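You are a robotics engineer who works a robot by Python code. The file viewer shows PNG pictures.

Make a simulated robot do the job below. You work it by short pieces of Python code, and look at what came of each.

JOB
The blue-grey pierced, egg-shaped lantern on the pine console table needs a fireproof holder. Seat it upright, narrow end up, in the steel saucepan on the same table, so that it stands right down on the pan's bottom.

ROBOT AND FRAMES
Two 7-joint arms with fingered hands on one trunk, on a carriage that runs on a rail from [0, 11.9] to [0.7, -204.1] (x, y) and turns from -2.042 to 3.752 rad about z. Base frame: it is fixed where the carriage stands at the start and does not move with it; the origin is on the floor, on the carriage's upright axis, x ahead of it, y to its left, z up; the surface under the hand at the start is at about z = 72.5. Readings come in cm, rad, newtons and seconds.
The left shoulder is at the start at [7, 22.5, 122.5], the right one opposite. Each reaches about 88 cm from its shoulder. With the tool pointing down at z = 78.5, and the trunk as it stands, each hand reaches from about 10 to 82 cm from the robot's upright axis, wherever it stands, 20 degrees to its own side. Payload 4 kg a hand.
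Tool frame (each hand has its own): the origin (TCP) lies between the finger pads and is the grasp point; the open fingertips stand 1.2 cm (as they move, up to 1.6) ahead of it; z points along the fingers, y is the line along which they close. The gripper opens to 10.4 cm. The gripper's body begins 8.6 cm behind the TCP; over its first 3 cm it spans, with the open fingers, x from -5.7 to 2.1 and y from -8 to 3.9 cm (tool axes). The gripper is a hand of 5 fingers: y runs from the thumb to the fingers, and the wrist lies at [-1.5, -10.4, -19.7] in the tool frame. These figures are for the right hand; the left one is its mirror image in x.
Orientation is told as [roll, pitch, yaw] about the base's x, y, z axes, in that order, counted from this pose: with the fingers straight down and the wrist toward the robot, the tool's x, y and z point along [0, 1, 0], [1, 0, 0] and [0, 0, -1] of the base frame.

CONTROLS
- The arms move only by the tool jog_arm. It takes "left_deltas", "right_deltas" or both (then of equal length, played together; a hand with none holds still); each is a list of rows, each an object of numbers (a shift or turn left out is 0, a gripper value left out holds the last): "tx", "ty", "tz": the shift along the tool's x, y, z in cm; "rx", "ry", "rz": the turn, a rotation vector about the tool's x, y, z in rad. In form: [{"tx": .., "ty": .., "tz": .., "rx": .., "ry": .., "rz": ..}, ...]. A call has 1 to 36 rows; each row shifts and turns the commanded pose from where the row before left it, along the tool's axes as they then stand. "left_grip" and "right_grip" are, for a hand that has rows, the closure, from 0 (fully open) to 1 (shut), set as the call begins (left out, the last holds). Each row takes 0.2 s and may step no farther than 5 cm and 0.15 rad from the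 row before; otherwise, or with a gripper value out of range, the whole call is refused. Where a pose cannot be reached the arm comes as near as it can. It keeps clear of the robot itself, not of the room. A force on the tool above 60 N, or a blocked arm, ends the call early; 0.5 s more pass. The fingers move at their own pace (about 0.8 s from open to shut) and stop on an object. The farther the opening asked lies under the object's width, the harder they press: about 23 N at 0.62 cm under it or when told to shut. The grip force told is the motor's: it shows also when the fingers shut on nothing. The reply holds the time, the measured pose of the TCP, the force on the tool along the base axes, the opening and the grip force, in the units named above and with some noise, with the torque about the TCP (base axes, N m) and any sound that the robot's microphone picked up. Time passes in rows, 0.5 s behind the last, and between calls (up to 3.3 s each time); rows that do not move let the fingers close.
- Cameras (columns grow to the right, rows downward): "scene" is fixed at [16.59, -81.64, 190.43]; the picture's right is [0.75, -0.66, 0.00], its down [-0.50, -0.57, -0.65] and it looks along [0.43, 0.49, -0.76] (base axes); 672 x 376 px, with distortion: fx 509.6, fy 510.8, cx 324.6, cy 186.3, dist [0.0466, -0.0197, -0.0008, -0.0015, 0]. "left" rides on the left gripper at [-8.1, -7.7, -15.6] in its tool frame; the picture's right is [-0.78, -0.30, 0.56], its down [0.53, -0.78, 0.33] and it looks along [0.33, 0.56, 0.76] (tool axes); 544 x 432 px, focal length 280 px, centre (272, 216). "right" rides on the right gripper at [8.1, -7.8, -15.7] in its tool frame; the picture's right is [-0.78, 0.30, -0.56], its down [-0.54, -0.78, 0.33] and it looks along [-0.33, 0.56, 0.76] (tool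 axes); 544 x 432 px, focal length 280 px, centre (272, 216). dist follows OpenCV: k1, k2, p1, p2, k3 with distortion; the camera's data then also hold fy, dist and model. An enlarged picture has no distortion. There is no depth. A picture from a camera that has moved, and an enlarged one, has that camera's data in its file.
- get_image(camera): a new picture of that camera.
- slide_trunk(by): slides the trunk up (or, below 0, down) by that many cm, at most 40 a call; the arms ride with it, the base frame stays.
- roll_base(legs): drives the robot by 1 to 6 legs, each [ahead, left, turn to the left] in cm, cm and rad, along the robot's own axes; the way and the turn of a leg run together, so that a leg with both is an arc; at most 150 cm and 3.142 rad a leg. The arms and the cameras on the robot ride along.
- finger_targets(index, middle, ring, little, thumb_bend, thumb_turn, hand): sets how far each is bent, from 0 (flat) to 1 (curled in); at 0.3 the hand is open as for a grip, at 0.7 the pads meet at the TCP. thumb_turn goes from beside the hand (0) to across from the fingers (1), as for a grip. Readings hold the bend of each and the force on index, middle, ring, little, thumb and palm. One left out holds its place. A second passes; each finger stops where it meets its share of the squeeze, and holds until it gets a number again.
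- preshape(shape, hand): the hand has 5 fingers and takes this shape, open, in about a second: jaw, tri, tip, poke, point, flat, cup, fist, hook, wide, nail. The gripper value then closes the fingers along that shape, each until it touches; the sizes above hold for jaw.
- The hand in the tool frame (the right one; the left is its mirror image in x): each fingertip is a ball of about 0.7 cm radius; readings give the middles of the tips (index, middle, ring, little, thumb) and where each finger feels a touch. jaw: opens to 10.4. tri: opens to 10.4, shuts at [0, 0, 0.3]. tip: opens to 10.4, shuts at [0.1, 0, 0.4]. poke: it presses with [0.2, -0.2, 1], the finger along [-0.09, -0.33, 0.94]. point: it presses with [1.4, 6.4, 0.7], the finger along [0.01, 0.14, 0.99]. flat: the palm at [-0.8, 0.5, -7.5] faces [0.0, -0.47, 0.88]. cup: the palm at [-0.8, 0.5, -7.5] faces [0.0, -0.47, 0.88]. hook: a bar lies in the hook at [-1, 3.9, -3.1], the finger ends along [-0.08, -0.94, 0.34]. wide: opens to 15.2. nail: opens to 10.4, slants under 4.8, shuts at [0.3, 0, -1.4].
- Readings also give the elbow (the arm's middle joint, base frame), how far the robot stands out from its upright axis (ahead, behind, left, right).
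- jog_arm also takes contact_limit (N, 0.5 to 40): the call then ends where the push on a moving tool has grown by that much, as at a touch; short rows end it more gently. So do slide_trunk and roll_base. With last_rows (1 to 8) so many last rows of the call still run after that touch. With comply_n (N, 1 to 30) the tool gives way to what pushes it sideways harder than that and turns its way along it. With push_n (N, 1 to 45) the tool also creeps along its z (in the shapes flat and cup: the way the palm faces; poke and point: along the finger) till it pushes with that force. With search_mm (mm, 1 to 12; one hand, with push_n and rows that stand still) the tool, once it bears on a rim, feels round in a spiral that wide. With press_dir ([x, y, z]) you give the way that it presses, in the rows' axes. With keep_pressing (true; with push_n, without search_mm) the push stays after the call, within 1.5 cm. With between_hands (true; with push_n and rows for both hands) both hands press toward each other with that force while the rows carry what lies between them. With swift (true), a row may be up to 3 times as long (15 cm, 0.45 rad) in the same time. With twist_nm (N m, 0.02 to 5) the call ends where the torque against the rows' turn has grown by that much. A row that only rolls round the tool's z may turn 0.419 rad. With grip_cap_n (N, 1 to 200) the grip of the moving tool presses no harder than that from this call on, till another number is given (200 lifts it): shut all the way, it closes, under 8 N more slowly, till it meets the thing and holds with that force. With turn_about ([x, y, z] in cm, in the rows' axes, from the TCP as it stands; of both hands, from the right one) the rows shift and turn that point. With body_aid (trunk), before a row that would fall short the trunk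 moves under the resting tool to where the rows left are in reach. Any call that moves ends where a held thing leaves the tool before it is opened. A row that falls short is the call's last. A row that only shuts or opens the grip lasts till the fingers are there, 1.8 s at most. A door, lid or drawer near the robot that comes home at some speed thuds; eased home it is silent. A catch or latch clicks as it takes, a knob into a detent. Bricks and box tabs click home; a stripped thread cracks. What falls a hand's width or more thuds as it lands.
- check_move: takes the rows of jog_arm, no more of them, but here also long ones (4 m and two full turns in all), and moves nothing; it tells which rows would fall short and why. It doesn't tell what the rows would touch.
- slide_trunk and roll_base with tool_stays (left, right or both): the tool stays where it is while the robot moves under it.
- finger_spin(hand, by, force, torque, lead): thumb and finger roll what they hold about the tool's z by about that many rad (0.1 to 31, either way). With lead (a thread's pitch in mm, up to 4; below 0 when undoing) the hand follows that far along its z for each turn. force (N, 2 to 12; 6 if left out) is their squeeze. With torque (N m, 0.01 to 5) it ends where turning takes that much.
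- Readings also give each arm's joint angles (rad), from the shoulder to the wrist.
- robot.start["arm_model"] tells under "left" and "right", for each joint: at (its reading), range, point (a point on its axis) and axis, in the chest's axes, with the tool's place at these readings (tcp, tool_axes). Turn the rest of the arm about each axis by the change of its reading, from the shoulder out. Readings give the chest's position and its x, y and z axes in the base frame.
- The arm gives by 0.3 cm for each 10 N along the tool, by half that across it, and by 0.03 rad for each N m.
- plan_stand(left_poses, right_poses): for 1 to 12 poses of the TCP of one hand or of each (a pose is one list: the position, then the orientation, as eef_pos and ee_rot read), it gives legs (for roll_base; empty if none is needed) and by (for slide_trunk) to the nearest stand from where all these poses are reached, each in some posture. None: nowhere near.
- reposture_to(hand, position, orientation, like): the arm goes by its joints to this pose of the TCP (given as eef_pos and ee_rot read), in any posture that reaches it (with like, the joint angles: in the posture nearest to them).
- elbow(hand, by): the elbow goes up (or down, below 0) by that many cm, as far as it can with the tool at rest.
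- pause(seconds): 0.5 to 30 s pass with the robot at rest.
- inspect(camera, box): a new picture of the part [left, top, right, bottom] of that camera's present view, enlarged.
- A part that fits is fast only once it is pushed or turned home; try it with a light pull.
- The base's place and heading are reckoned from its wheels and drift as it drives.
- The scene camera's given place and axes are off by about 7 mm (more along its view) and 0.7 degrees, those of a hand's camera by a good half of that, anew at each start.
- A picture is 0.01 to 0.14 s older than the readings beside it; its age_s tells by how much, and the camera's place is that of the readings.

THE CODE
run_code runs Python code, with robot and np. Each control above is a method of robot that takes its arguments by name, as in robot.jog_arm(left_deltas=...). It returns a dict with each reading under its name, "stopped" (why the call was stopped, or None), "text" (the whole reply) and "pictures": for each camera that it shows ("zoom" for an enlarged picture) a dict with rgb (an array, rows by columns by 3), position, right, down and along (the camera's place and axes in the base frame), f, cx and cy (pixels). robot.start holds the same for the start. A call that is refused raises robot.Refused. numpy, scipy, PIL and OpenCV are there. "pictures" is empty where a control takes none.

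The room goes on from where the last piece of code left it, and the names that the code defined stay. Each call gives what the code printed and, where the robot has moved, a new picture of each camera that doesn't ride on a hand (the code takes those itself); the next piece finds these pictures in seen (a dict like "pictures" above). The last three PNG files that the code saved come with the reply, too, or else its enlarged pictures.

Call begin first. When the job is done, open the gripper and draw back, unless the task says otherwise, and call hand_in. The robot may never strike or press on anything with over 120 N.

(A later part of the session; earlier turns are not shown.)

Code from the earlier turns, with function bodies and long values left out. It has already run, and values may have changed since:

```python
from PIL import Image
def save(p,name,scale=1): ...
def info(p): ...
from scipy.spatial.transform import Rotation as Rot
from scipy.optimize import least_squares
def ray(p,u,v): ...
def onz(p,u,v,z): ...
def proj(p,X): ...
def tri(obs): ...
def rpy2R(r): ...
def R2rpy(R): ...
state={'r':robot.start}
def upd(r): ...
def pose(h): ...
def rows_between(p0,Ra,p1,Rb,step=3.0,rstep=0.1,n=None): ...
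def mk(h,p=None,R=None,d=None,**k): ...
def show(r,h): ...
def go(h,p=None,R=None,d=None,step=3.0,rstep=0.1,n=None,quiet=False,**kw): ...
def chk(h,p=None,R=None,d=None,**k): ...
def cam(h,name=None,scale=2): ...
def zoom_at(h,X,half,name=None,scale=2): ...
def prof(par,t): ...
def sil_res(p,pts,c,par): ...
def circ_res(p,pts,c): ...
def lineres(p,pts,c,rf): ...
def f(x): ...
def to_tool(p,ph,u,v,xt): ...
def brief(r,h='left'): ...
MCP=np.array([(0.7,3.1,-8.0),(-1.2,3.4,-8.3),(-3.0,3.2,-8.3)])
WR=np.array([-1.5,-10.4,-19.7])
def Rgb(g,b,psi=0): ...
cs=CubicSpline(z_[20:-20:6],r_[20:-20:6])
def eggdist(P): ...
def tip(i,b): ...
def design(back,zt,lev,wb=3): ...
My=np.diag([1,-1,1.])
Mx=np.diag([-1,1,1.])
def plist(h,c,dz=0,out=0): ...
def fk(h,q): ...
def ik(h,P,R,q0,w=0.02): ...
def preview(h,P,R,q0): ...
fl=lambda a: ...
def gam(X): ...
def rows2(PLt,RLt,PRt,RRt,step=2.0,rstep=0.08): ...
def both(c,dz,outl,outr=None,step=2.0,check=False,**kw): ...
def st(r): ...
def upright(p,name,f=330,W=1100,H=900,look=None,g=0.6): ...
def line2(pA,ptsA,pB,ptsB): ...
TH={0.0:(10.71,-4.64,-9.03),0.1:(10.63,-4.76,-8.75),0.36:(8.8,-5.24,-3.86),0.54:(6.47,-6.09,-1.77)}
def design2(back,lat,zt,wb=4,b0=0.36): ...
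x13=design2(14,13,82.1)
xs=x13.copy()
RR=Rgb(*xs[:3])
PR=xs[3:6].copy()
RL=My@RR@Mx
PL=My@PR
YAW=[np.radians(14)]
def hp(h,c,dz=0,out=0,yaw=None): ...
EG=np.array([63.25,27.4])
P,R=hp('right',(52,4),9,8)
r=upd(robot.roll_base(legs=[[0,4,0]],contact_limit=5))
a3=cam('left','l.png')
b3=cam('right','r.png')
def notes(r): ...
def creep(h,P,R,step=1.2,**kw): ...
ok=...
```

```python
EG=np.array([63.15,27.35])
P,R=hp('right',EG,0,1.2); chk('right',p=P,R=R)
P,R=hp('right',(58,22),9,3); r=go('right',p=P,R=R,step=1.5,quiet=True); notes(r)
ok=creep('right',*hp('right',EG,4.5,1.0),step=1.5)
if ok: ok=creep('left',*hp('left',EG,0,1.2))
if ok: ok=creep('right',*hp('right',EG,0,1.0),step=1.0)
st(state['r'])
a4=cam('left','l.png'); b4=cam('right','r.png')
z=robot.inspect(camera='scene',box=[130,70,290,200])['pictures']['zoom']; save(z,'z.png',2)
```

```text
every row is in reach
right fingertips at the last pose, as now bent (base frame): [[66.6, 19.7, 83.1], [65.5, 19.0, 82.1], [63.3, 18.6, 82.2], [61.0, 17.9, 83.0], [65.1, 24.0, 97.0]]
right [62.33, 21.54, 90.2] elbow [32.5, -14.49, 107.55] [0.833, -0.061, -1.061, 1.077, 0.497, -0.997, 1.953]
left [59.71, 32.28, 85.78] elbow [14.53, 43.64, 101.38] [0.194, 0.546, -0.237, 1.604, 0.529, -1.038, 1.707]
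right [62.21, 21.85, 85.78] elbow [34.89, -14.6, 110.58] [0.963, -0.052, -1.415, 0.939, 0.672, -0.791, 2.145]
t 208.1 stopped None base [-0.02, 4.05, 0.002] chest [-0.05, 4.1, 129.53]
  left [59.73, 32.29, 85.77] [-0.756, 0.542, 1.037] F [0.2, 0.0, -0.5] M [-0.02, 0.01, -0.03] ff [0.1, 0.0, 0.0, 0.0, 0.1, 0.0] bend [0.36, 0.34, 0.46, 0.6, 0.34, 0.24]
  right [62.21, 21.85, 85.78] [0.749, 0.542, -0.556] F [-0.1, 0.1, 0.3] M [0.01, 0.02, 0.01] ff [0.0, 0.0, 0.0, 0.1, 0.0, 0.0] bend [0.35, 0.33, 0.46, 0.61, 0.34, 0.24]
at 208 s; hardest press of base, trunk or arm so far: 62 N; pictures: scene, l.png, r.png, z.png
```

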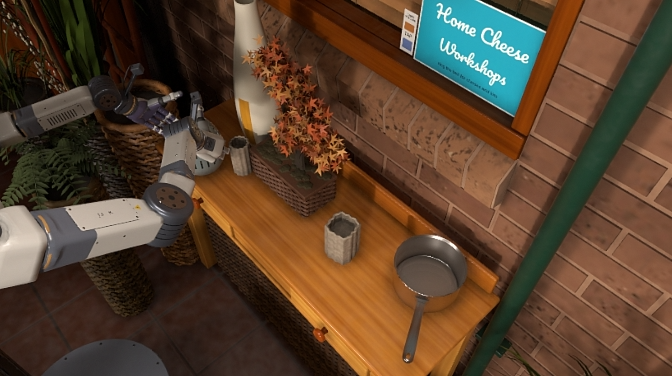

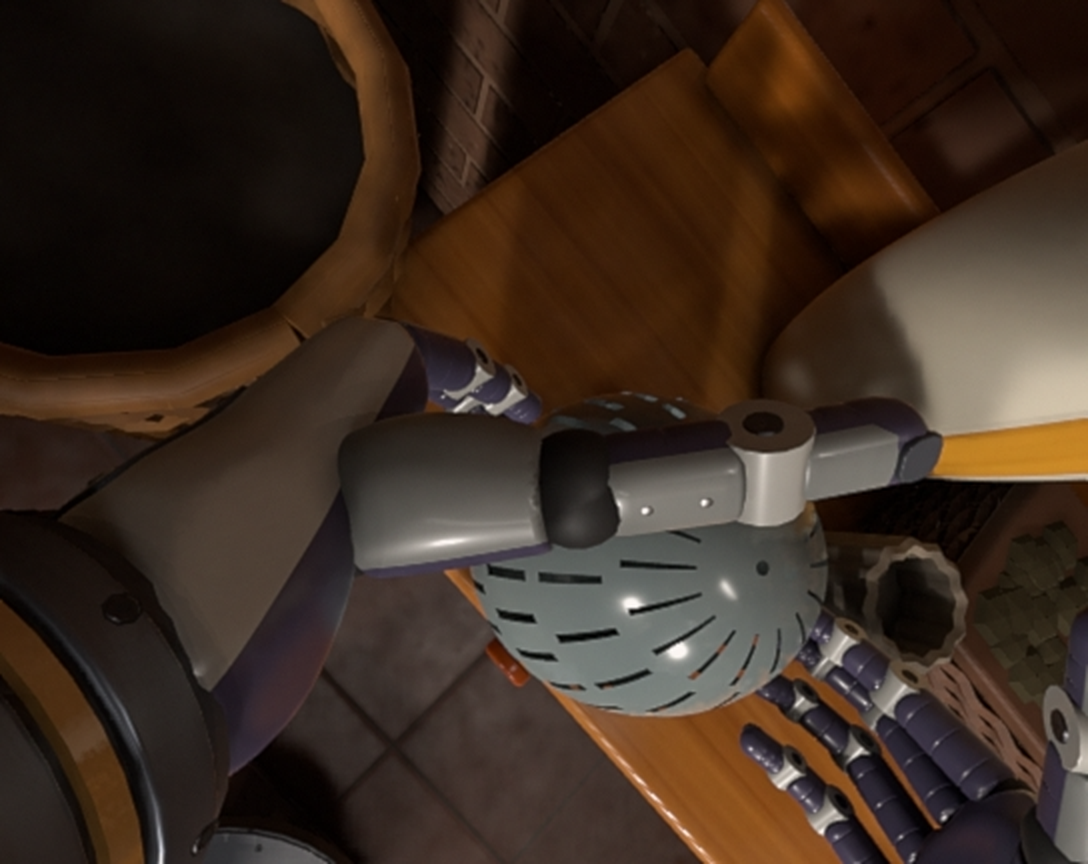

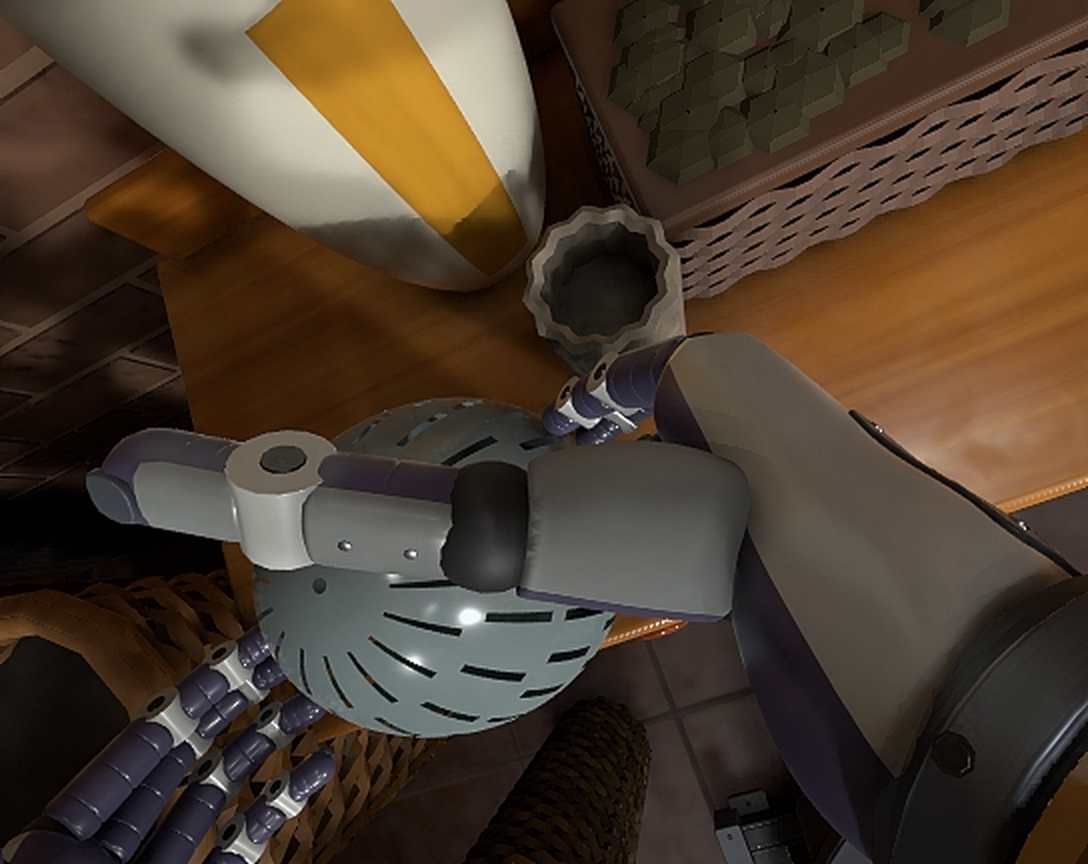

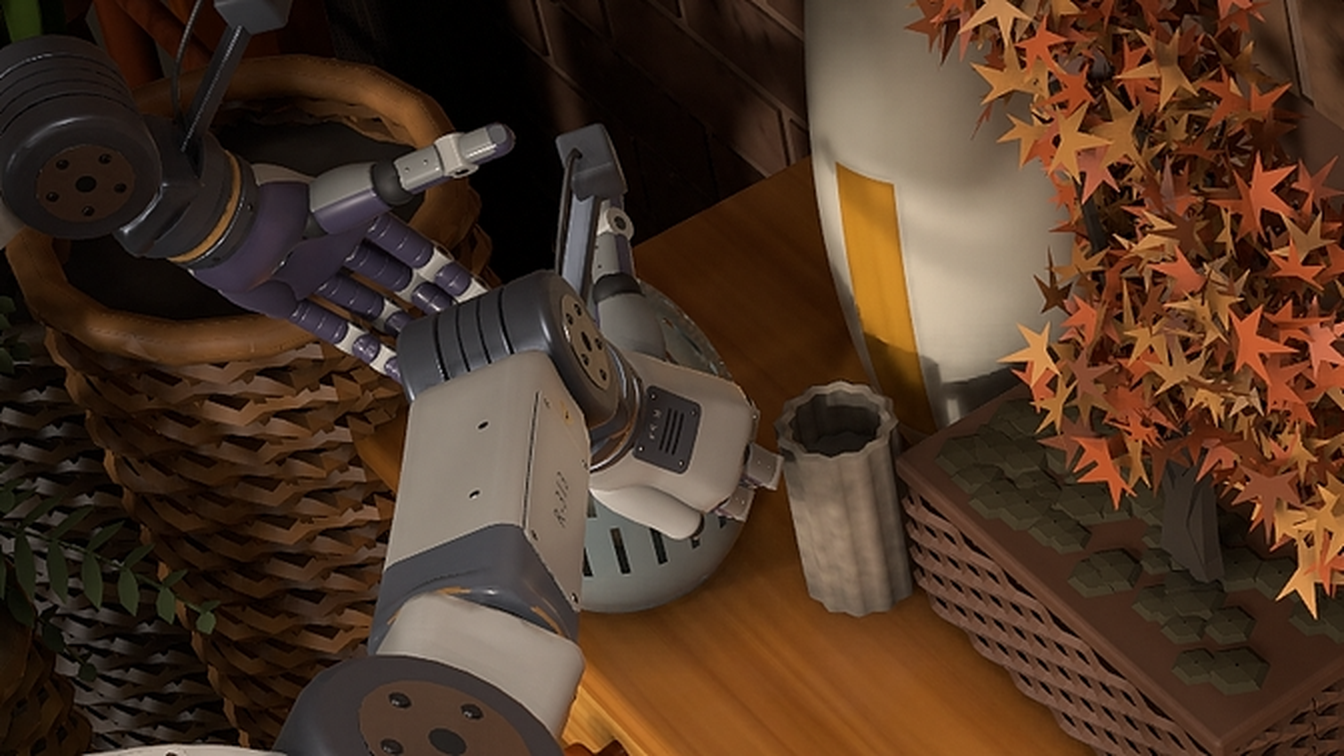

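```python
print('egg top',tri([(a4,763/2,568/2),(b4,319/2,585/2)]))
def axis(): return np.array([-np.sin(YAW[0]),np.cos(YAW[0]),0])
def touches(r):
    for h in ['left','right']:
        P=np.array(r[h+'_eef_pos']); R=rpy2R(r[h+'_ee_rot'])
        print('  ',h,'tips',[np.round(P+R@np.array(t),2).tolist() for t in r[h+'_fingertips'][:4]], 'touch',r.get(h+'_touch'))
for h,s in [('left',-1),('right',1)]:
    for i in range(12):
        r=go(h,d=axis()*s*0.2,n=1,quiet=True)
        if sum(r[h+'_finger forces'][:4])>0.6: break
    print(h,i)
st(r); touches(r)
```

```text
egg top (array([63.21, 27.89, 89.65]), [array([-1.1,  1.5]), array([-1.1, -1.5])])
left 5
right 3
t 214.5 stopped None base [-0.02, 4.05, 0.002] chest [0.06, 4.08, 129.74]
  left [60.01, 31.06, 85.84] [-0.755, 0.538, 1.039] F [0.9, 2.3, 0.5] M [0.01, -0.02, 0.04] ff [1.3, 0.0, 0.0, 0.1, 0.1, 0.1] bend [0.36, 0.34, 0.46, 0.6, 0.34, 0.24]
  right [62.14, 22.64, 85.71] [0.746, 0.538, -0.556] F [0.6, -1.6, 0.3] M [-0.09, -0.02, -0.05] ff [0.4, 0.1, 1.6, 0.0, 0.0, 0.0] bend [0.35, 0.33, 0.45, 0.61, 0.34, 0.24]
   left tips [[62.82, 34.56, 83.31], [61.63, 34.85, 82.12], [59.48, 34.03, 82.17], [57.06, 33.7, 83.12]] touch [[-0.48, 4.94, 1.01], None, None, None, None]
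   right tips [[66.39, 20.85, 83.1], [65.47, 19.97, 82.02], [63.24, 19.64, 82.14], [60.8, 18.95, 82.99]] touch [[0.55, 4.96, 0.91], None, [-2.31, 4.09, 0.85], None, None]
at 215 s; hardest press of base, trunk or arm so far: 62 N; pictures: scene
```

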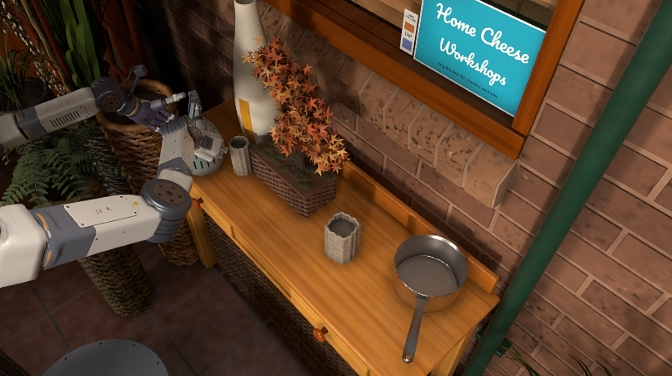

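```python
RC={h:pose(h)[1] for h in ['left','right']}
def sq(n,rows=6):
    return upd(robot.jog_arm(left_deltas=[{}]*rows,right_deltas=[{}]*rows,push_n=n,between_hands=True))
r=sq(10); st(r); touches(r)
r=sq(20); st(r); touches(r)
print(r['left_fingertips'],r['right_fingertips'])
a5=cam('left','l.png'); b5=cam('right','r.png')
```

```text
t 216.3 stopped None base [-0.02, 4.05, 0.002] chest [-0.1, 3.91, 129.63]
  left [60.18, 30.65, 85.99] [-0.747, 0.529, 1.047] F [-2.05, 7.36, 2.2] M [0.35, 0.07, 0.15] ff [1.9, 0.6, 5.4, 0.0, 0.0, 0.0] bend [0.35, 0.34, 0.45, 0.6, 0.34, 0.24]
  right [62.17, 22.72, 85.59] [0.729, 0.532, -0.575] F [0.59, -8.82, 2.09] M [-0.4, -0.05, -0.13] ff [0.7, 0.0, 10.3, 0.1, 0.0, 0.0] bend [0.35, 0.33, 0.46, 0.61, 0.34, 0.24]
   left tips [[63.12, 34.4, 83.54], [61.78, 34.49, 82.31], [59.57, 33.82, 82.32], [57.22, 33.31, 83.31]] touch [[-0.66, 4.98, 0.82], [0.95, 5.13, 0.83], [2.5, 4.21, 0.73], None, None]
   right tips [[66.36, 20.86, 83.09], [65.53, 19.99, 81.92], [63.06, 19.83, 82.08], [60.79, 19.0, 82.94]] touch [[0.51, 4.98, 0.85], None, [-2.34, 4.02, 0.81], None, None]
t 218.0 stopped None base [-0.02, 4.05, 0.002] chest [-0.16, 4.02, 129.62]
  left [60.28, 30.5, 86.09] [-0.733, 0.513, 1.065] F [-6.09, 15.59, 5.91] M [0.84, 0.16, 0.47] ff [4.9, 5.5, 10.9, 0.1, 0.0, 0.0] bend [0.34, 0.33, 0.45, 0.6, 0.34, 0.24]
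  right [62.19, 23.01, 85.77] [0.715, 0.513, -0.592] F [1.29, -16.63, 3.39] M [-0.81, -0.18, -0.31] ff [2.1, 4.1, 13.3, 0.0, 0.0, 0.1] bend [0.34, 0.35, 0.45, 0.61, 0.34, 0.24]
   left tips [[63.25, 34.37, 83.48], [61.94, 34.54, 82.47], [59.68, 33.92, 82.47], [57.28, 33.18, 83.47]] touch [[-0.56, 5.2, 0.74], [0.83, 5.36, 1.03], [2.49, 4.15, 0.65], None, None]
   right tips [[66.48, 20.95, 83.15], [65.19, 20.2, 82.24], [63.21, 19.78, 82.14], [60.8, 19.25, 83.18]] touch [[0.5, 5.12, 0.87], [-1.01, 5.29, 1.04], [-2.28, 4.2, 0.67], None, None]
[[-0.6, 5.48, 0.41], [1.06, 5.56, 0.42], [2.84, 4.13, -0.1], [4.15, 2.06, -1.25], [-9.61, -4.81, -4.91]] [[0.54, 5.39, 0.43], [-1.21, 5.27, 0.39], [-2.81, 4.09, 0.02], [-4.12, 2.09, -1.2], [9.61, -4.85, -5.06]]
at 218 s; hardest press of base, trunk or arm so far: 62 N; pictures: scene, l.png, r.png
```

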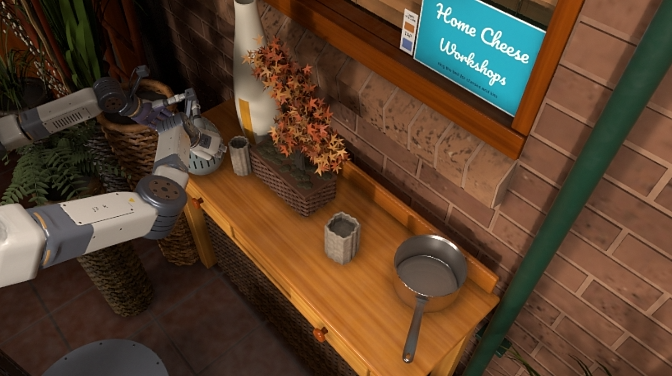

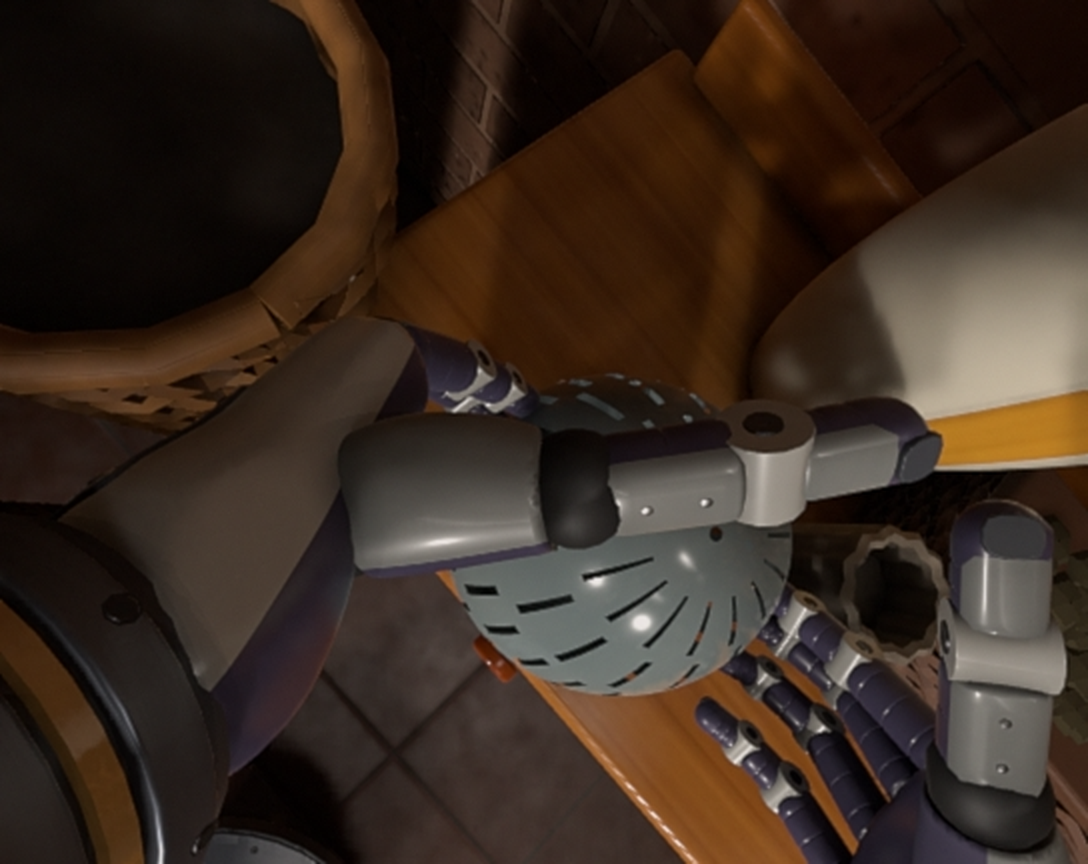

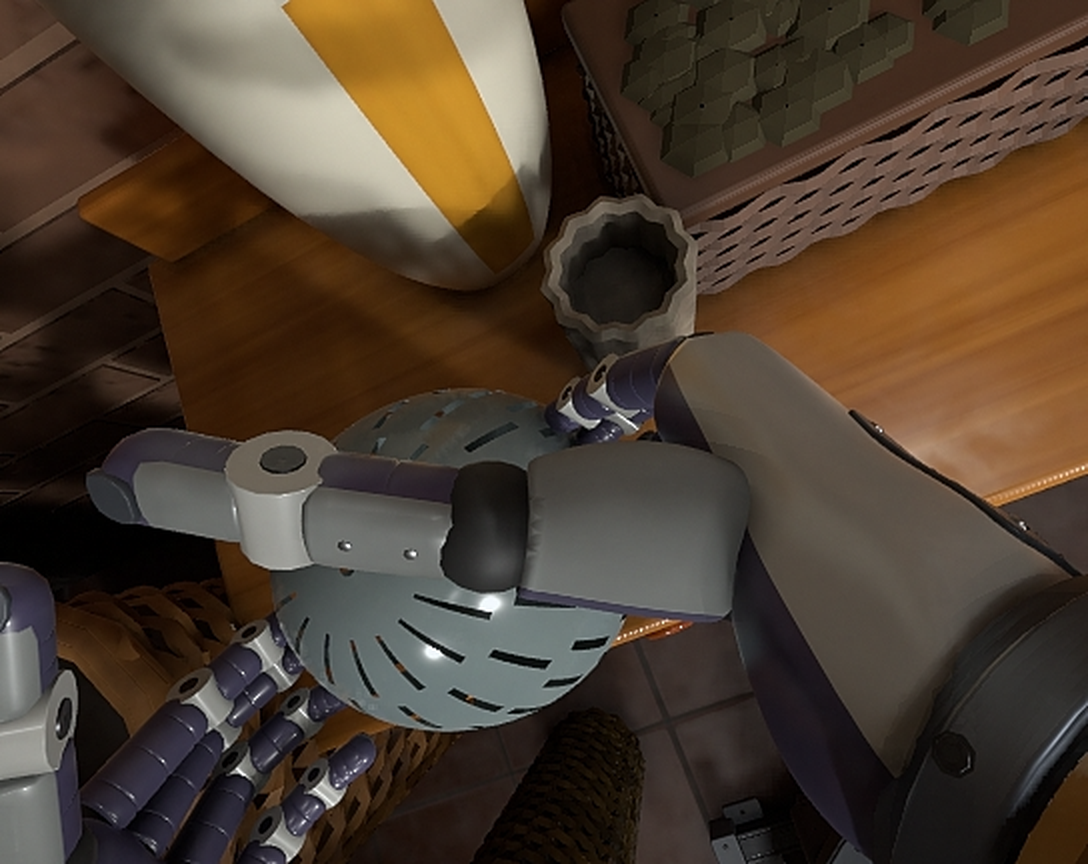

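```python
r=upd(robot.pause(seconds=0.5)); st(r)
r=sq(2,rows=10); st(r)
def mv(dl,dr=None,n=1,still=0,**kw):
    if dr is None: dr=dl
    R_={}
    for h,d in [('left',dl),('right',dr)]:
        t=RC[h].T@(np.array(d,float)/n); R_[h]=[dict(tx=float(t[0]),ty=float(t[1]),tz=float(t[2]))]*n+[{}]*still
    return upd(robot.jog_arm(left_deltas=R_['left'],right_deltas=R_['right'],**kw))
r=mv(axis()*0.5,-axis()*0.5,n=2,still=2); st(r); touches(r)
```

```text
t 218.5 stopped None base [-0.02, 4.05, 0.002] chest [-0.19, 4.03, 129.62]
  left [60.14, 30.72, 86.11] [-0.729, 0.512, 1.07] F [-7.12, 19.19, 5.73] M [0.88, 0.33, 0.42] ff [3.8, 2.0, 16.8, 0.0, 0.1, 0.0] bend [0.35, 0.35, 0.45, 0.6, 0.34, 0.24]
  right [62.22, 23.01, 85.78] [0.719, 0.512, -0.591] F [3.32, -19.18, 2.91] M [-0.77, -0.2, -0.38] ff [4.0, 4.6, 11.3, 0.0, 0.0, 0.0] bend [0.35, 0.33, 0.45, 0.61, 0.34, 0.24]
t 221.1 stopped None base [-0.02, 4.05, 0.002] chest [0.02, 4.13, 129.7]
  left [59.94, 30.88, 85.78] [-0.757, 0.544, 1.035] F [-1.29, 5.42, 2.09] M [0.05, 0.01, 0.1] ff [2.2, 0.0, 0.0, 0.1, 0.0, 0.1] bend [0.35, 0.34, 0.46, 0.6, 0.34, 0.24]
  right [62.27, 22.8, 85.94] [0.745, 0.54, -0.558] F [1.39, -5.19, 0.74] M [-0.08, -0.03, -0.01] ff [0.1, 0.1, 2.0, 0.0, 0.0, 0.1] bend [0.34, 0.34, 0.46, 0.61, 0.34, 0.24]
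t 222.4 stopped None base [-0.02, 4.05, 0.002] chest [0.08, 4.05, 129.56]
  left [59.96, 31.45, 85.72] [-0.759, 0.545, 1.031] F [0.04, -0.17, -0.04] M [-0.01, -0.02, 0.01] ff [0.0, 0.0, 0.0, 0.0, 0.1, 0.0] bend [0.36, 0.34, 0.46, 0.6, 0.34, 0.24]
  right [62.25, 22.29, 85.72] [0.745, 0.542, -0.553] F [-0.01, -0.01, -0.29] M [0.02, 0.01, -0.03] ff [0.1, 0.1, 0.0, 0.1, 0.0, 0.1] bend [0.35, 0.34, 0.46, 0.61, 0.34, 0.24]
   left tips [[62.83, 34.95, 83.14], [61.61, 35.17, 82.0], [59.42, 34.49, 82.08], [57.03, 34.08, 82.99]] touch None
   right tips [[66.53, 20.51, 83.17], [65.48, 19.69, 82.04], [63.18, 19.3, 82.13], [60.92, 18.6, 83.0]] touch None
at 222 s; hardest press of base, trunk or arm so far: 62 N; pictures: scene
```

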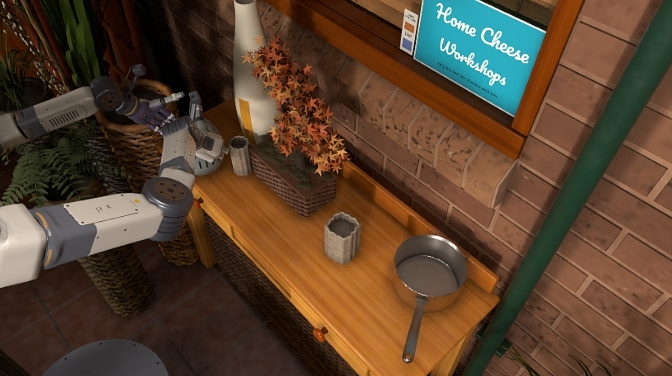

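```python
r=upd(robot.finger_targets(hand='left',index=0.362,middle=0.345,ring=0.435))
r=upd(robot.finger_targets(hand='right',index=0.365,middle=0.35,ring=0.43))
print(r['left_bend'],r['right_bend'],r['left_fingertips'][:3],r['right_fingertips'][:3])
r=mv(-axis()*0.45+[0,0,-0.1],axis()*0.5+[0,0,-0.1],n=3,still=1); st(r)
r=sq(12); st(r)
r=sq(26,rows=8); st(r); touches(r)
```

```text
[0.36, 0.34, 0.43, 0.6, 0.34, 0.24] [0.36, 0.35, 0.43, 0.61, 0.34, 0.24] [[-0.56, 5.17, 0.37], [1.11, 5.38, 0.45], [2.74, 4.32, 0.0]] [[0.71, 5.12, 0.4], [-1.09, 5.3, 0.33], [-2.77, 4.31, 0.03]]
t 225.5 stopped None base [-0.02, 4.05, 0.002] chest [0.07, 4.04, 129.55]
  left [60.12, 31.03, 85.76] [-0.758, 0.542, 1.035] F [-0.1, 2.2, 0.0] M [0.07, 0.03, 0.12] ff [2.2, 0.1, 0.0, 0.0, 0.0, 0.1] bend [0.36, 0.34, 0.43, 0.6, 0.34, 0.24]
  right [62.33, 22.63, 85.6] [0.746, 0.538, -0.56] F [1.9, -4.0, -0.1] M [-0.1, -0.01, -0.14] ff [2.8, 0.7, 0.1, 0.1, 0.1, 0.0] bend [0.36, 0.35, 0.43, 0.61, 0.34, 0.24]
t 227.3 stopped None base [-0.02, 4.05, 0.002] chest [-0.21, 4.08, 129.61]
  left [60.1, 30.67, 85.8] [-0.745, 0.53, 1.055] F [-2.54, 7.07, 1.5] M [0.49, 0.09, 0.35] ff [2.8, 7.9, 0.7, 0.1, 0.0, 0.0] bend [0.34, 0.33, 0.43, 0.6, 0.34, 0.24]
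  right [62.17, 22.98, 85.72] [0.734, 0.527, -0.577] F [1.29, -8.46, 1.19] M [-0.33, -0.17, -0.31] ff [6.9, 3.2, 0.0, 0.1, 0.0, 0.1] bend [0.35, 0.35, 0.43, 0.61, 0.34, 0.24]
t 229.4 stopped None base [-0.02, 4.05, 0.002] chest [-0.25, 4.07, 129.6]
  left [60.42, 30.53, 86.02] [-0.728, 0.5, 1.08] F [-5.49, 21.97, 5.73] M [1.06, 0.08, 0.7] ff [12.3, 6.2, 11.2, 0.0, 0.1, 0.0] bend [0.35, 0.34, 0.42, 0.6, 0.34, 0.24]
  right [62.32, 23.14, 85.6] [0.71, 0.505, -0.612] F [4.26, -21.78, 3.76] M [-0.9, -0.26, -0.76] ff [11.5, 9.5, 4.8, 0.0, 0.0, 0.1] bend [0.35, 0.34, 0.41, 0.61, 0.34, 0.24]
   left tips [[63.33, 34.37, 83.63], [62.21, 34.67, 82.75], [60.19, 34.14, 82.44], [57.39, 33.2, 83.43]] touch [[-0.73, 5.0, 0.71], [0.47, 5.29, 0.89], [2.2, 4.67, 0.72], None, None]
   right tips [[66.55, 21.08, 83.18], [65.64, 20.28, 82.19], [63.89, 19.91, 81.94], [60.87, 19.39, 83.03]] touch [[0.67, 4.98, 0.72], [-0.9, 5.24, 0.91], [-2.02, 4.62, 0.75], None, None]
at 229 s; hardest press of base, trunk or arm so far: 62 N; pictures: scene
```

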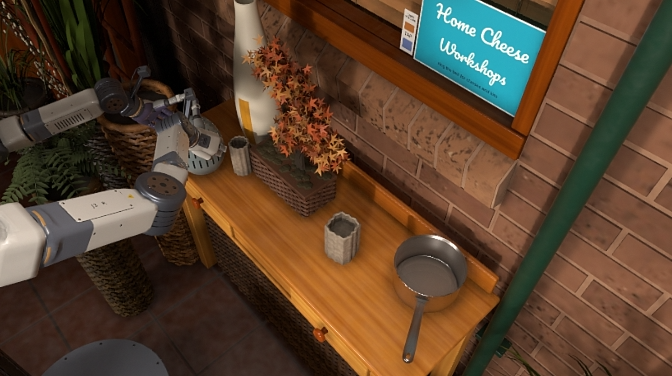

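```python
def F2(r):
    a=np.array(r.get('left_mean force',r['left_ft_force'])); b=np.array(r.get('right_mean force',r['right_ft_force']))
    print('   sumF',a+b,'squeeze',round(float((a-b)@axis()/2),1),'z',r['left_eef_pos'],r['right_eef_pos'],r['left_finger forces'][:4],r['right_finger forces'][:4],r['stopped']); notes(r)
a6=cam('left'); b6=cam('right')
SQ=26
for i in range(5):
    r=mv([0,0,0.3],n=2,still=3,push_n=SQ,between_hands=True); F2(r)
r=upd(robot.pause(seconds=1.0)); F2(r); st(r); touches(r)
a7=cam('left'); b7=cam('right')
def pair(ps_,name,box=None,scale=2):
    ims=[np.asarray(p['rgb']) if box is None else np.asarray(p['rgb'])[box[1]:box[3],box[0]:box[2]] for p in ps_]
    im=np.concatenate(ims,1).astype(np.uint8); Image.fromarray(im).resize((int(im.shape[1]*scale),int(im.shape[0]*scale)),Image.LANCZOS).save(name)
pair([a6,a7],'l.png',[190,150,470,400],2.4); pair([b6,b7],'r.png',[80,150,360,400],2.4)
z=robot.inspect(camera='scene',box=[130,70,290,200])['pictures']['zoom']; save(z,'z.png',2)
```

```text
sumF [0.54 1.77 4.69] squeeze 26.4 z [60.51, 30.56, 86.09] [62.52, 23.37, 85.91] [7.8, 6.6, 11.2, 0.1] [8.2, 10.6, 6.8, 0.0] None
   sumF [2.78 0.67 3.52] squeeze 24.9 z [60.56, 30.24, 86.51] [62.51, 23.34, 85.97] [7.2, 7.6, 12.0, 0.0] [8.2, 8.0, 8.5, 0.0] None
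   sumF [0.47 0.28 0.84] squeeze 25.2 z [60.36, 30.32, 86.58] [62.27, 23.3, 86.04] [7.1, 7.6, 9.7, 0.0] [5.9, 8.3, 9.5, 0.0] None
   sumF [ 0.27  0.13 -2.98] squeeze 25.9 z [60.51, 30.28, 86.86] [62.47, 23.43, 86.66] [5.5, 7.5, 11.6, 0.1] [5.3, 7.6, 12.7, 0.0] None
   sumF [ 1.43 -0.22  1.  ] squeeze 25.3 z [60.55, 30.16, 87.15] [62.43, 23.45, 86.78] [8.2, 8.8, 8.7, 0.0] [6.6, 8.0, 11.1, 0.0] None
   sumF [2.1  0.07 6.02] squeeze 25.5 z [60.56, 29.94, 87.52] [62.28, 23.63, 86.94] [2.2, 12.0, 10.9, 0.1] [6.7, 9.2, 9.9, 0.0] None
t 238.9 stopped None base [-0.02, 4.05, 0.002] chest [-0.18, 3.86, 129.54]
  left [60.56, 29.94, 87.52] [-0.724, 0.503, 1.074] F [-5.58, 24.64, 4.7] M [1.12, 0.36, 0.6] ff [2.2, 12.0, 10.9, 0.1, 0.0, 0.0] bend [0.36, 0.34, 0.42, 0.6, 0.34, 0.24]
  right [62.28, 23.63, 86.94] [0.707, 0.502, -0.606] F [7.68, -24.57, 1.32] M [-0.92, -0.23, -0.56] ff [6.7, 9.2, 9.9, 0.0, 0.0, 0.1] bend [0.36, 0.33, 0.42, 0.61, 0.34, 0.24]
   left tips [[63.29, 33.58, 85.12], [61.88, 33.93, 83.9], [60.16, 33.39, 83.76], [57.54, 32.64, 84.94]] touch [[-0.63, 4.85, 0.89], [1.69, 5.61, 1.08], [2.4, 4.61, 0.84], None, None]
   right tips [[66.39, 21.58, 84.46], [65.47, 20.57, 83.4], [63.49, 20.08, 83.13], [60.86, 19.85, 84.39]] touch [[0.5, 4.87, 0.75], [-1.16, 5.52, 0.99], [-2.43, 4.67, 0.66], None, None]
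at 239 s; hardest press of base, trunk or arm so far: 62 N; pictures: scene, l.png, r.png, z.png
```

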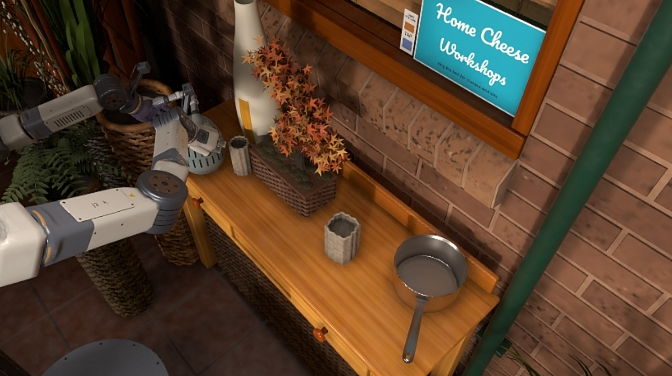

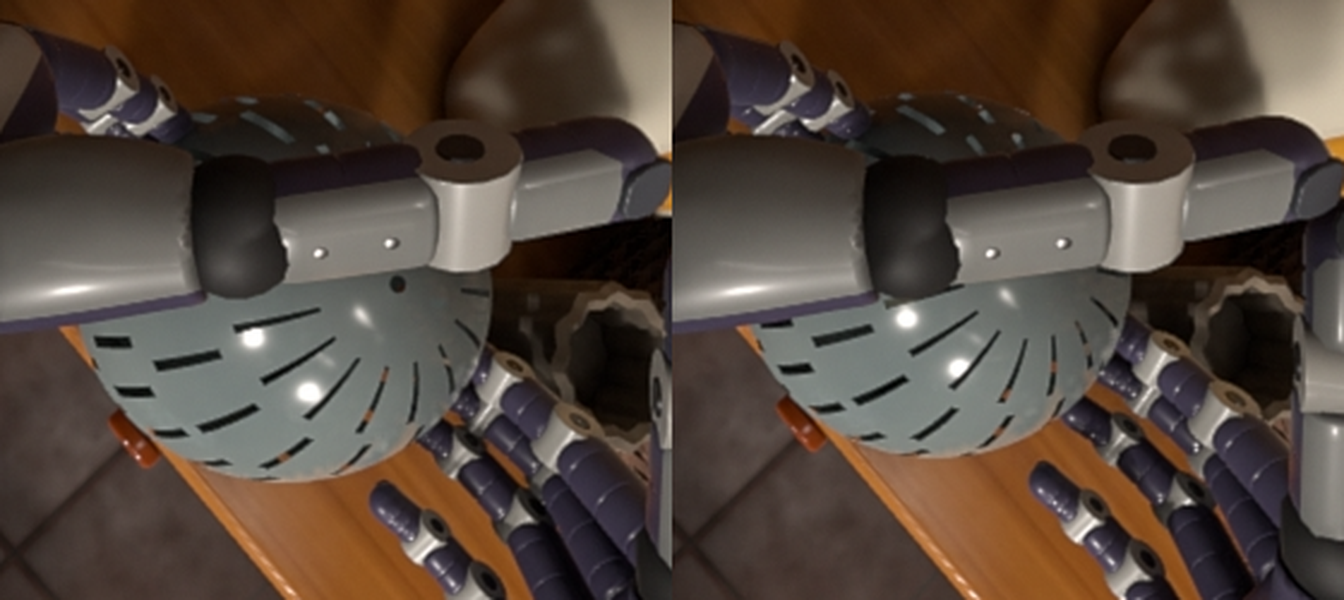

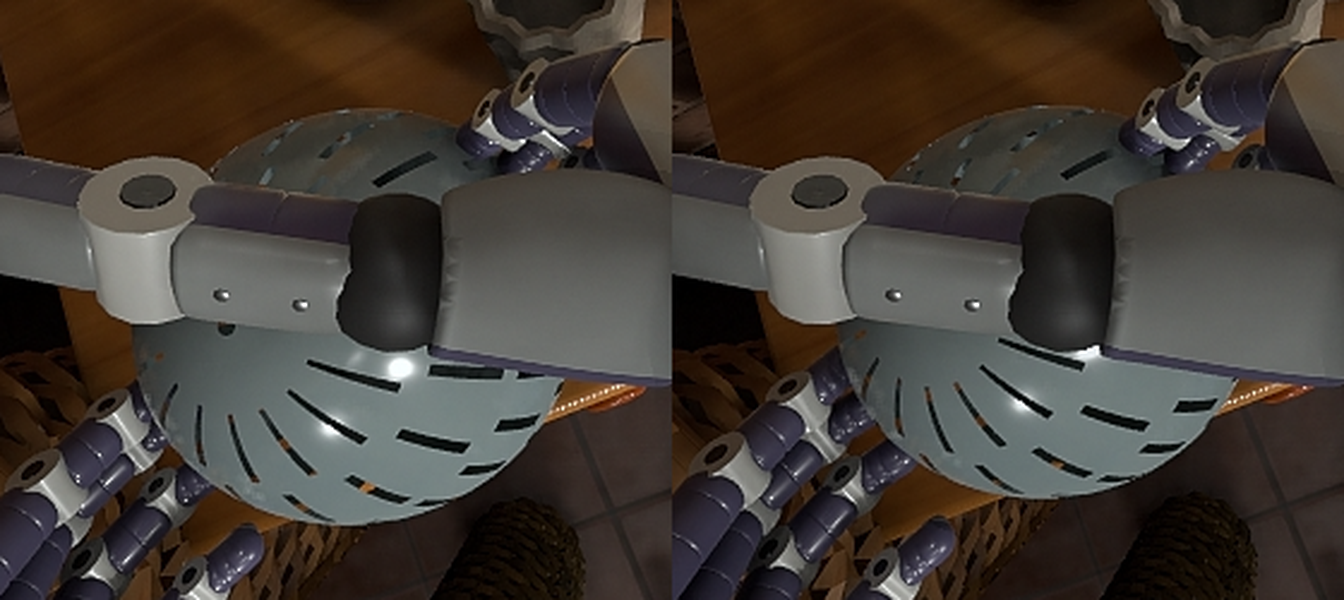

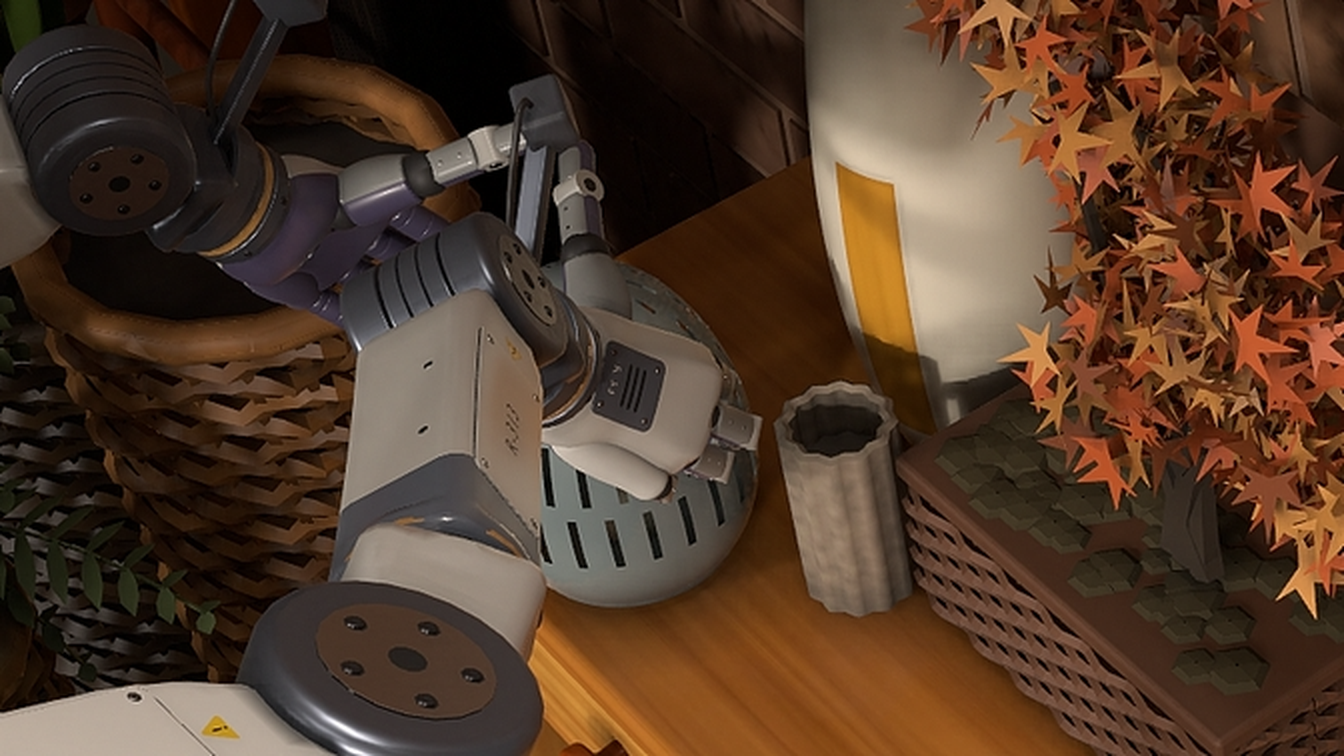

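```python
r=sq(2,rows=10); F2(r)
r=mv(axis()*1.6,-axis()*1.3,n=4,still=1); st(r); touches(r)
TB={0:([0.02,0.11,0.2,0.3],np.array([(1.2,9.4,-2.1),(0.9,8.23,-1.02),(0.72,7.14,-0.38),(0.58,5.8,0.27)])),
    1:([0.02,0.07,0.1,0.2,0.3],np.array([(-1.08,10.37,-1.74),(-1.07,9.69,-1.15),(-1,9.17,-0.75),(-1.08,7.64,0.06),(-1.06,5.88,0.36)])),
    2:([0.01,0.1,0.2,0.3],np.array([(-3.29,9.67,-2.27),(-3.14,8.66,-1.35),(-2.94,7.38,-0.58),(-2.78,5.9,0)]))}
PF=[[np.polyfit(TB[i][0],TB[i][1][:,k],2) for k in range(3)] for i in range(3)]
def design3(back,lat,zt,wb=8,b0=0.12):
    def f(x):
        R=Rgb(*x[:3]); P=x[3:6]; T=[P+R@tip(i,x[6+i]) for i in range(3)]
        res=[8*(eggdist(t)-0.58) for t in T]
        res+= [3*np.mean([t[0] for t in T])]
        res+= [1.0*(t[2]-zt) for t in T]+[3*min(0,t[2]-zt) for t in T]
        w=P+R@WR; res+=[2*max(0,w[0]+back), 2*(w[1]+lat)]
        res+=[wb*(x[6+i]-b0) for i in range(3)]
        return res
    s=least_squares(f,[0.7,1.0,0,-5,-1,88,0.12,0.12,0.15]); x=s.x
    R=Rgb(*x[:3]); P=x[3:6]
    print('g,b,psi',np.degrees(x[:3]),'P',P,'bends',x[6:],'wrist',P+R@WR)
    for i in range(3):
        t=P+R@tip(i,x[6+i]); c=R@(tip(i,x[6+i])-MCP[i])
        n=np.array([-t[0],-t[1],0]); n=n/np.linalg.norm(n)+np.array([0,0,float(cs(t[2],1))]); n/=np.linalg.norm(n)
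        print('  ',t,round(eggdist(t),2),'lever',round(np.hypot(c[0],c[2]),1),'MCP',P+R@MCP[i],'normal(tool)',R.T@n)
    for nm,q in [('little.2',(-4.62,6.32,-2.49)),('palm',(-0.8,0.5,-7.5)),('thumb.1',TH[0.1]),('thumb.24',(9.6,-4.85,-5.0)),('cam',(8.1,-7.8,-15.7))]:
        t=P+R@np.array(q); print('  ',nm,t,round(eggdist(t),1))
    return x
y1=design3(14,12,82.0)
y2=design3(14,10,82.0)
y3=design3(14,12,82.0,wb=15,b0=0.08)
```

```text
sumF [ 1.27 -0.41  3.56] squeeze 6.9 z [60.1, 30.69, 87.3] [61.94, 23.15, 87.18] [0.4, 1.5, 2.1, 0.0] [0.0, 3.4, 0.0, 0.1] None
t 243.1 stopped None base [-0.02, 4.05, 0.002] chest [-0.02, 4.02, 129.58]
  left [59.86, 32.11, 87.17] [-0.758, 0.545, 1.029] F [0.0, 0.6, 0.0] M [0.0, 0.04, -0.02] ff [0.0, 0.0, 0.1, 0.0, 0.0, 0.0] bend [0.36, 0.34, 0.43, 0.6, 0.34, 0.24]
  right [62.28, 22.06, 87.08] [0.75, 0.542, -0.557] F [-0.3, -0.7, 0.3] M [0.0, 0.01, 0.02] ff [0.0, 0.1, 0.0, 0.0, 0.0, 0.0] bend [0.36, 0.35, 0.43, 0.61, 0.34, 0.24]
   left tips [[62.79, 35.55, 84.67], [61.46, 35.85, 83.39], [59.61, 35.43, 83.42], [56.93, 34.75, 84.44]] touch None
   right tips [[66.51, 20.2, 84.51], [65.38, 19.52, 83.49], [63.52, 18.99, 83.28], [60.93, 18.39, 84.35]] touch None
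g,b,psi [45.86 57.27 19.05] P [-3.86 -1.89 87.39] bends [0.13 0.13 0.2 ] wrist [-13.94 -11.99 104.57]
   [ 1.43 -6.81 83.71] 0.58 lever 8.1 MCP [-2.59 -9.7  90.78] normal(tool) [-0.07 -0.44  0.89]
   [ 0.41 -7.41 81.99] 0.58 lever 8.9 MCP [ -3.96 -10.62  89.76] normal(tool) [ 0.1  -0.44  0.89]
   [-1.95 -7.19 81.84] 0.58 lever 7.9 MCP [ -5.51 -11.01  88.91] normal(tool) [ 0.35 -0.25  0.9 ]
   little.2 [-4.15 -8.62 82.7 ] 2.8
   palm [-5.25 -8.27 91.2 ] 6.5
   thumb.1 [  0.56  -3.2  101.21] 11.3
   thumb.24 [ 0.22 -0.48 98.44] 8.2
   cam [ -4.21  -7.66 105.82] 17.3
g,b,psi [49.82 58.85 18.87] P [-3.61 -1.43 87.06] bends [0.13 0.13 0.2 ] wrist [-13.94  -9.99 104.9 ]
   [ 1.47 -6.81 83.67] 0.58 lever 8.3 MCP [-2.62 -9.05 90.94] normal(tool) [-0.07 -0.51  0.86]
   [ 0.38 -7.41 82.  ] 0.58 lever 9.1 MCP [-4.04 -9.98 89.99] normal(tool) [ 0.11 -0.5   0.86]
   [-1.94 -7.19 81.83] 0.58 lever 8.2 MCP [ -5.61 -10.35  89.17] normal(tool) [ 0.36 -0.32  0.88]
   little.2 [-4.2  -8.43 82.81] 2.7
   palm [-5.22 -7.49 91.27] 6.0
   thumb.1 [  0.87  -2.02 100.91] 10.8
   thumb.24 [ 0.61  0.52 97.97] 7.7
   cam [ -4.04  -5.98 105.82] 16.8
g,b,psi [38.49 57.92  9.88] P [-3.53 -1.09 88.43] bends [0.08 0.07 0.11] wrist [-13.92 -11.98 104.92]
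   [ 1.47 -6.71 83.97] 0.58 lever 8.2 MCP [-2.88 -9.29 90.97] normal(tool) [-0.21 -0.38  0.9 ]
   [ 0.37 -7.4  82.05] 0.58 lever 9.2 MCP [-4.36 -9.98 89.92] normal(tool) [-0.02 -0.4   0.92]
   [-1.97 -7.2  81.79] 0.58 lever 8.3 MCP [ -5.97 -10.13  89.09] normal(tool) [ 0.24 -0.24  0.94]
   little.2 [-4.6  -7.25 83.1 ] 2.0
   palm [-5.37 -7.69 91.63] 6.4
   thumb.1 [  1.21  -4.21 101.85] 12.1
   thumb.24 [ 1.02 -1.21 99.38] 9.2
   cam [ -3.8   -8.68 106.19] 18.0
at 243 s; hardest press of base, trunk or arm so far: 62 N; pictures: scene
```

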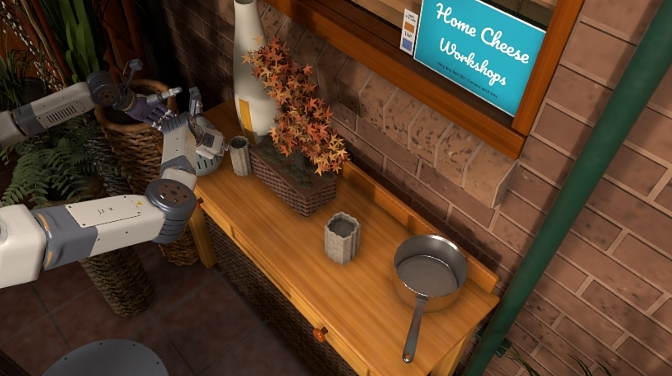

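```python
FT=np.array([[1.2,9.46,-2.17],[-1.08,10.37,-1.74],[-3.18,9.51,-2.09],[-5.42,7.41,-3.47],[4.59,5.45,-4.71]])
def design4(back,lat,zt):
    def f(x):
        R=Rgb(*x[:3]); P=x[3:6]; T=[P+R@t for t in FT[:3]]
        res=[8*(eggdist(T[1])-0.55),8*(eggdist(T[2])-0.68),1.0*(eggdist(T[0])-0.75)]
        res+= [3*(0.15*T[0][0]+0.47*T[1][0]+0.38*T[2][0])]
        res+= [2*((T[1][2]+T[2][2])/2-zt)]
        w=P+R@WR; res+=[2*(w[0]+back), 2*(w[1]+lat)]
        return res
    s=least_squares(f,[0.55,1.0,0,-5,-1,88]); x=s.x
    R=Rgb(*x[:3]); P=x[3:6]
    print('g,b,psi',np.degrees(x[:3]),'P',P,'wrist',P+R@WR,'palm n',R@np.array([0,-0.47,0.88]))
    for i in range(5):
        t=P+R@FT[i]
        n=np.array([-t[0],-t[1],0]); n=n/np.linalg.norm(n)+np.array([0,0,float(cs(min(t[2],87),1))]); n/=np.linalg.norm(n)
        print('  ',t,round(eggdist(t),2),'normal(tool)',R.T@n)
    for nm,q in [('palm',(-0.8,0.5,-7.5)),('cam',(8.1,-7.8,-15.7))]:
        t=P+R@np.array(q); print('  ',nm,t,round(eggdist(t),1))
    return x
w1=design4(14,12.5,82.0)
w2=design4(14,11,82.0)
w3=design4(15.5,12.5,82.0)
```

```text
g,b,psi [33.87 57.    7.1 ] P [-3.46 -0.54 89.18] wrist [-14.   -12.49 104.81] palm n [-0.07  0.99 -0.08]
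   [ 2.01 -6.99 84.26] 1.05 normal(tool) [-0.31 -0.34  0.89]
   [ 0.66 -7.31 82.18] 0.54 normal(tool) [-0.1  -0.36  0.93]
   [-1.6 -7.4 81.8] 0.69 normal(tool) [ 0.16 -0.22  0.96]
   [-4.82 -7.77 82.69] 2.42 normal(tool) [0.37 0.04 0.93]
   [ 2.25 -6.83 90.08] 3.69 normal(tool) [-0.42 -0.17  0.89]
   palm [-5.36 -7.33 91.9 ] 6.3
   cam [ -3.87  -9.35 106.36] 18.4
g,b,psi [37.72 57.6   8.42] P [-3.35 -0.1  88.79] wrist [-14.  -11.  105.1] palm n [-0.06  0.99 -0.14]
   [ 2.01 -6.89 84.23] 0.96 normal(tool) [-0.29 -0.39  0.87]
   [ 0.66 -7.31 82.18] 0.54 normal(tool) [-0.08 -0.42  0.91]
   [-1.6  -7.39 81.81] 0.68 normal(tool) [ 0.18 -0.27  0.95]
   [-4.83 -7.67 82.72] 2.35 normal(tool) [ 0.39 -0.01  0.92]
   [ 2.28 -6.4  90.04] 3.35 normal(tool) [-0.42 -0.23  0.88]
   palm [-5.33 -6.7  91.9 ] 5.9
   cam [ -3.83  -7.9  106.44] 17.9
g,b,psi [35.37 52.98  8.97] P [-4.06 -0.52 88.86] wrist [-15.5  -12.5  103.84] palm n [-0.08  0.99 -0.1 ]
   [ 1.86 -6.92 84.43] 1.01 normal(tool) [-0.29 -0.35  0.89]
   [ 0.67 -7.29 82.26] 0.54 normal(tool) [-0.09 -0.38  0.92]
   [-1.55 -7.42 81.72] 0.68 normal(tool) [ 0.15 -0.22  0.96]
   [-4.83 -7.85 82.38] 2.42 normal(tool) [0.36 0.04 0.93]
   [ 1.67 -6.7  90.25] 3.57 normal(tool) [-0.38 -0.19  0.91]
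   palm [-6.03 -7.32 91.52] 6.4
   cam [ -5.57  -9.15 106.07] 18.4
at 243 s; hardest press of base, trunk or arm so far: 62 N; pictures: none, as the robot has not moved
```

```python
fw=np.array([np.cos(YAW[0]),np.sin(YAW[0]),0])
r=mv(-fw*7+[0,0,4.5],n=7,contact_limit=4); st(r)
for h in ['left','right']:
    r=upd(robot.preshape(shape='flat',hand=h)); notes(r)
r=upd(robot.pause(seconds=1)); print(r['left_fingertips'],r['right_fingertips'],r['left_bend'],r['right_bend'])
RR=Rgb(*w1[:3]); PR=w1[3:6].copy(); RL=My@RR@Mx; PL=My@PR
EG=np.array([63.15,27.3])
r=both(EG-fw[:2]*7,4,1.5,step=1.0,contact_limit=4); st(r); touches(r)
a4=cam('left','l.png'); b4=cam('right','r.png')
```

```text
t 247.0 stopped None base [-0.02, 4.05, 0.002] chest [-0.03, 4.22, 129.66]
  left [52.96, 30.47, 91.74] [-0.759, 0.547, 1.033] F [0.2, -0.6, -0.8] M [-0.02, 0.01, -0.02] ff [0.0, 0.0, 0.1, 0.0, 0.0, 0.0] bend [0.36, 0.34, 0.43, 0.6, 0.34, 0.24]
  right [55.57, 20.43, 91.64] [0.75, 0.542, -0.557] F [0.1, 0.6, 0.0] M [-0.03, 0.0, 0.0] ff [0.1, 0.0, 0.0, 0.0, 0.0, 0.0] bend [0.36, 0.35, 0.43, 0.61, 0.34, 0.24]
[[-1.27, 9.57, -2.47], [1.13, 10.65, -1.99], [3.28, 9.82, -2.35], [5.4, 7.57, -3.61], [-4.1, 5.73, -4.64]] [[1.19, 9.58, -2.37], [-1.16, 10.6, -2.02], [-3.28, 9.71, -2.38], [-5.61, 7.33, -3.19], [4.06, 5.6, -4.7]] [0.0, 0.0, 0.0, 0.0, 0.32, 0.0] [0.0, 0.0, 0.01, 0.03, 0.7, 0.0]
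t 251.8 stopped None base [-0.02, 4.05, 0.002] chest [-0.03, 4.23, 129.61]
  left [52.53, 26.81, 93.37] [-0.864, 0.766, 1.007] F [0.1, -0.3, 0.3] M [0.0, 0.02, 0.0] ff [0.0, 0.0, 0.1, 0.0, 0.0, 0.1] bend [0.0, 0.0, 0.0, 0.0, 0.32, 0.0]
  right [53.35, 22.69, 93.2] [0.861, 0.77, -0.522] F [-0.4, 0.0, -0.5] M [0.0, -0.01, -0.02] ff [0.0, 0.0, 0.0, 0.0, 0.0, 0.1] bend [0.0, 0.0, 0.01, 0.03, 0.7, 0.0]
   left tips [[56.28, 34.71, 88.59], [54.89, 34.75, 86.3], [52.64, 34.32, 85.86], [49.51, 33.73, 86.85]] touch None
   right tips [[60.28, 17.53, 88.29], [59.1, 16.87, 86.1], [56.86, 16.12, 85.77], [53.74, 15.52, 86.62]] touch None
at 252 s; hardest press of base, trunk or arm so far: 62 N; pictures: scene, l.png, r.png
```

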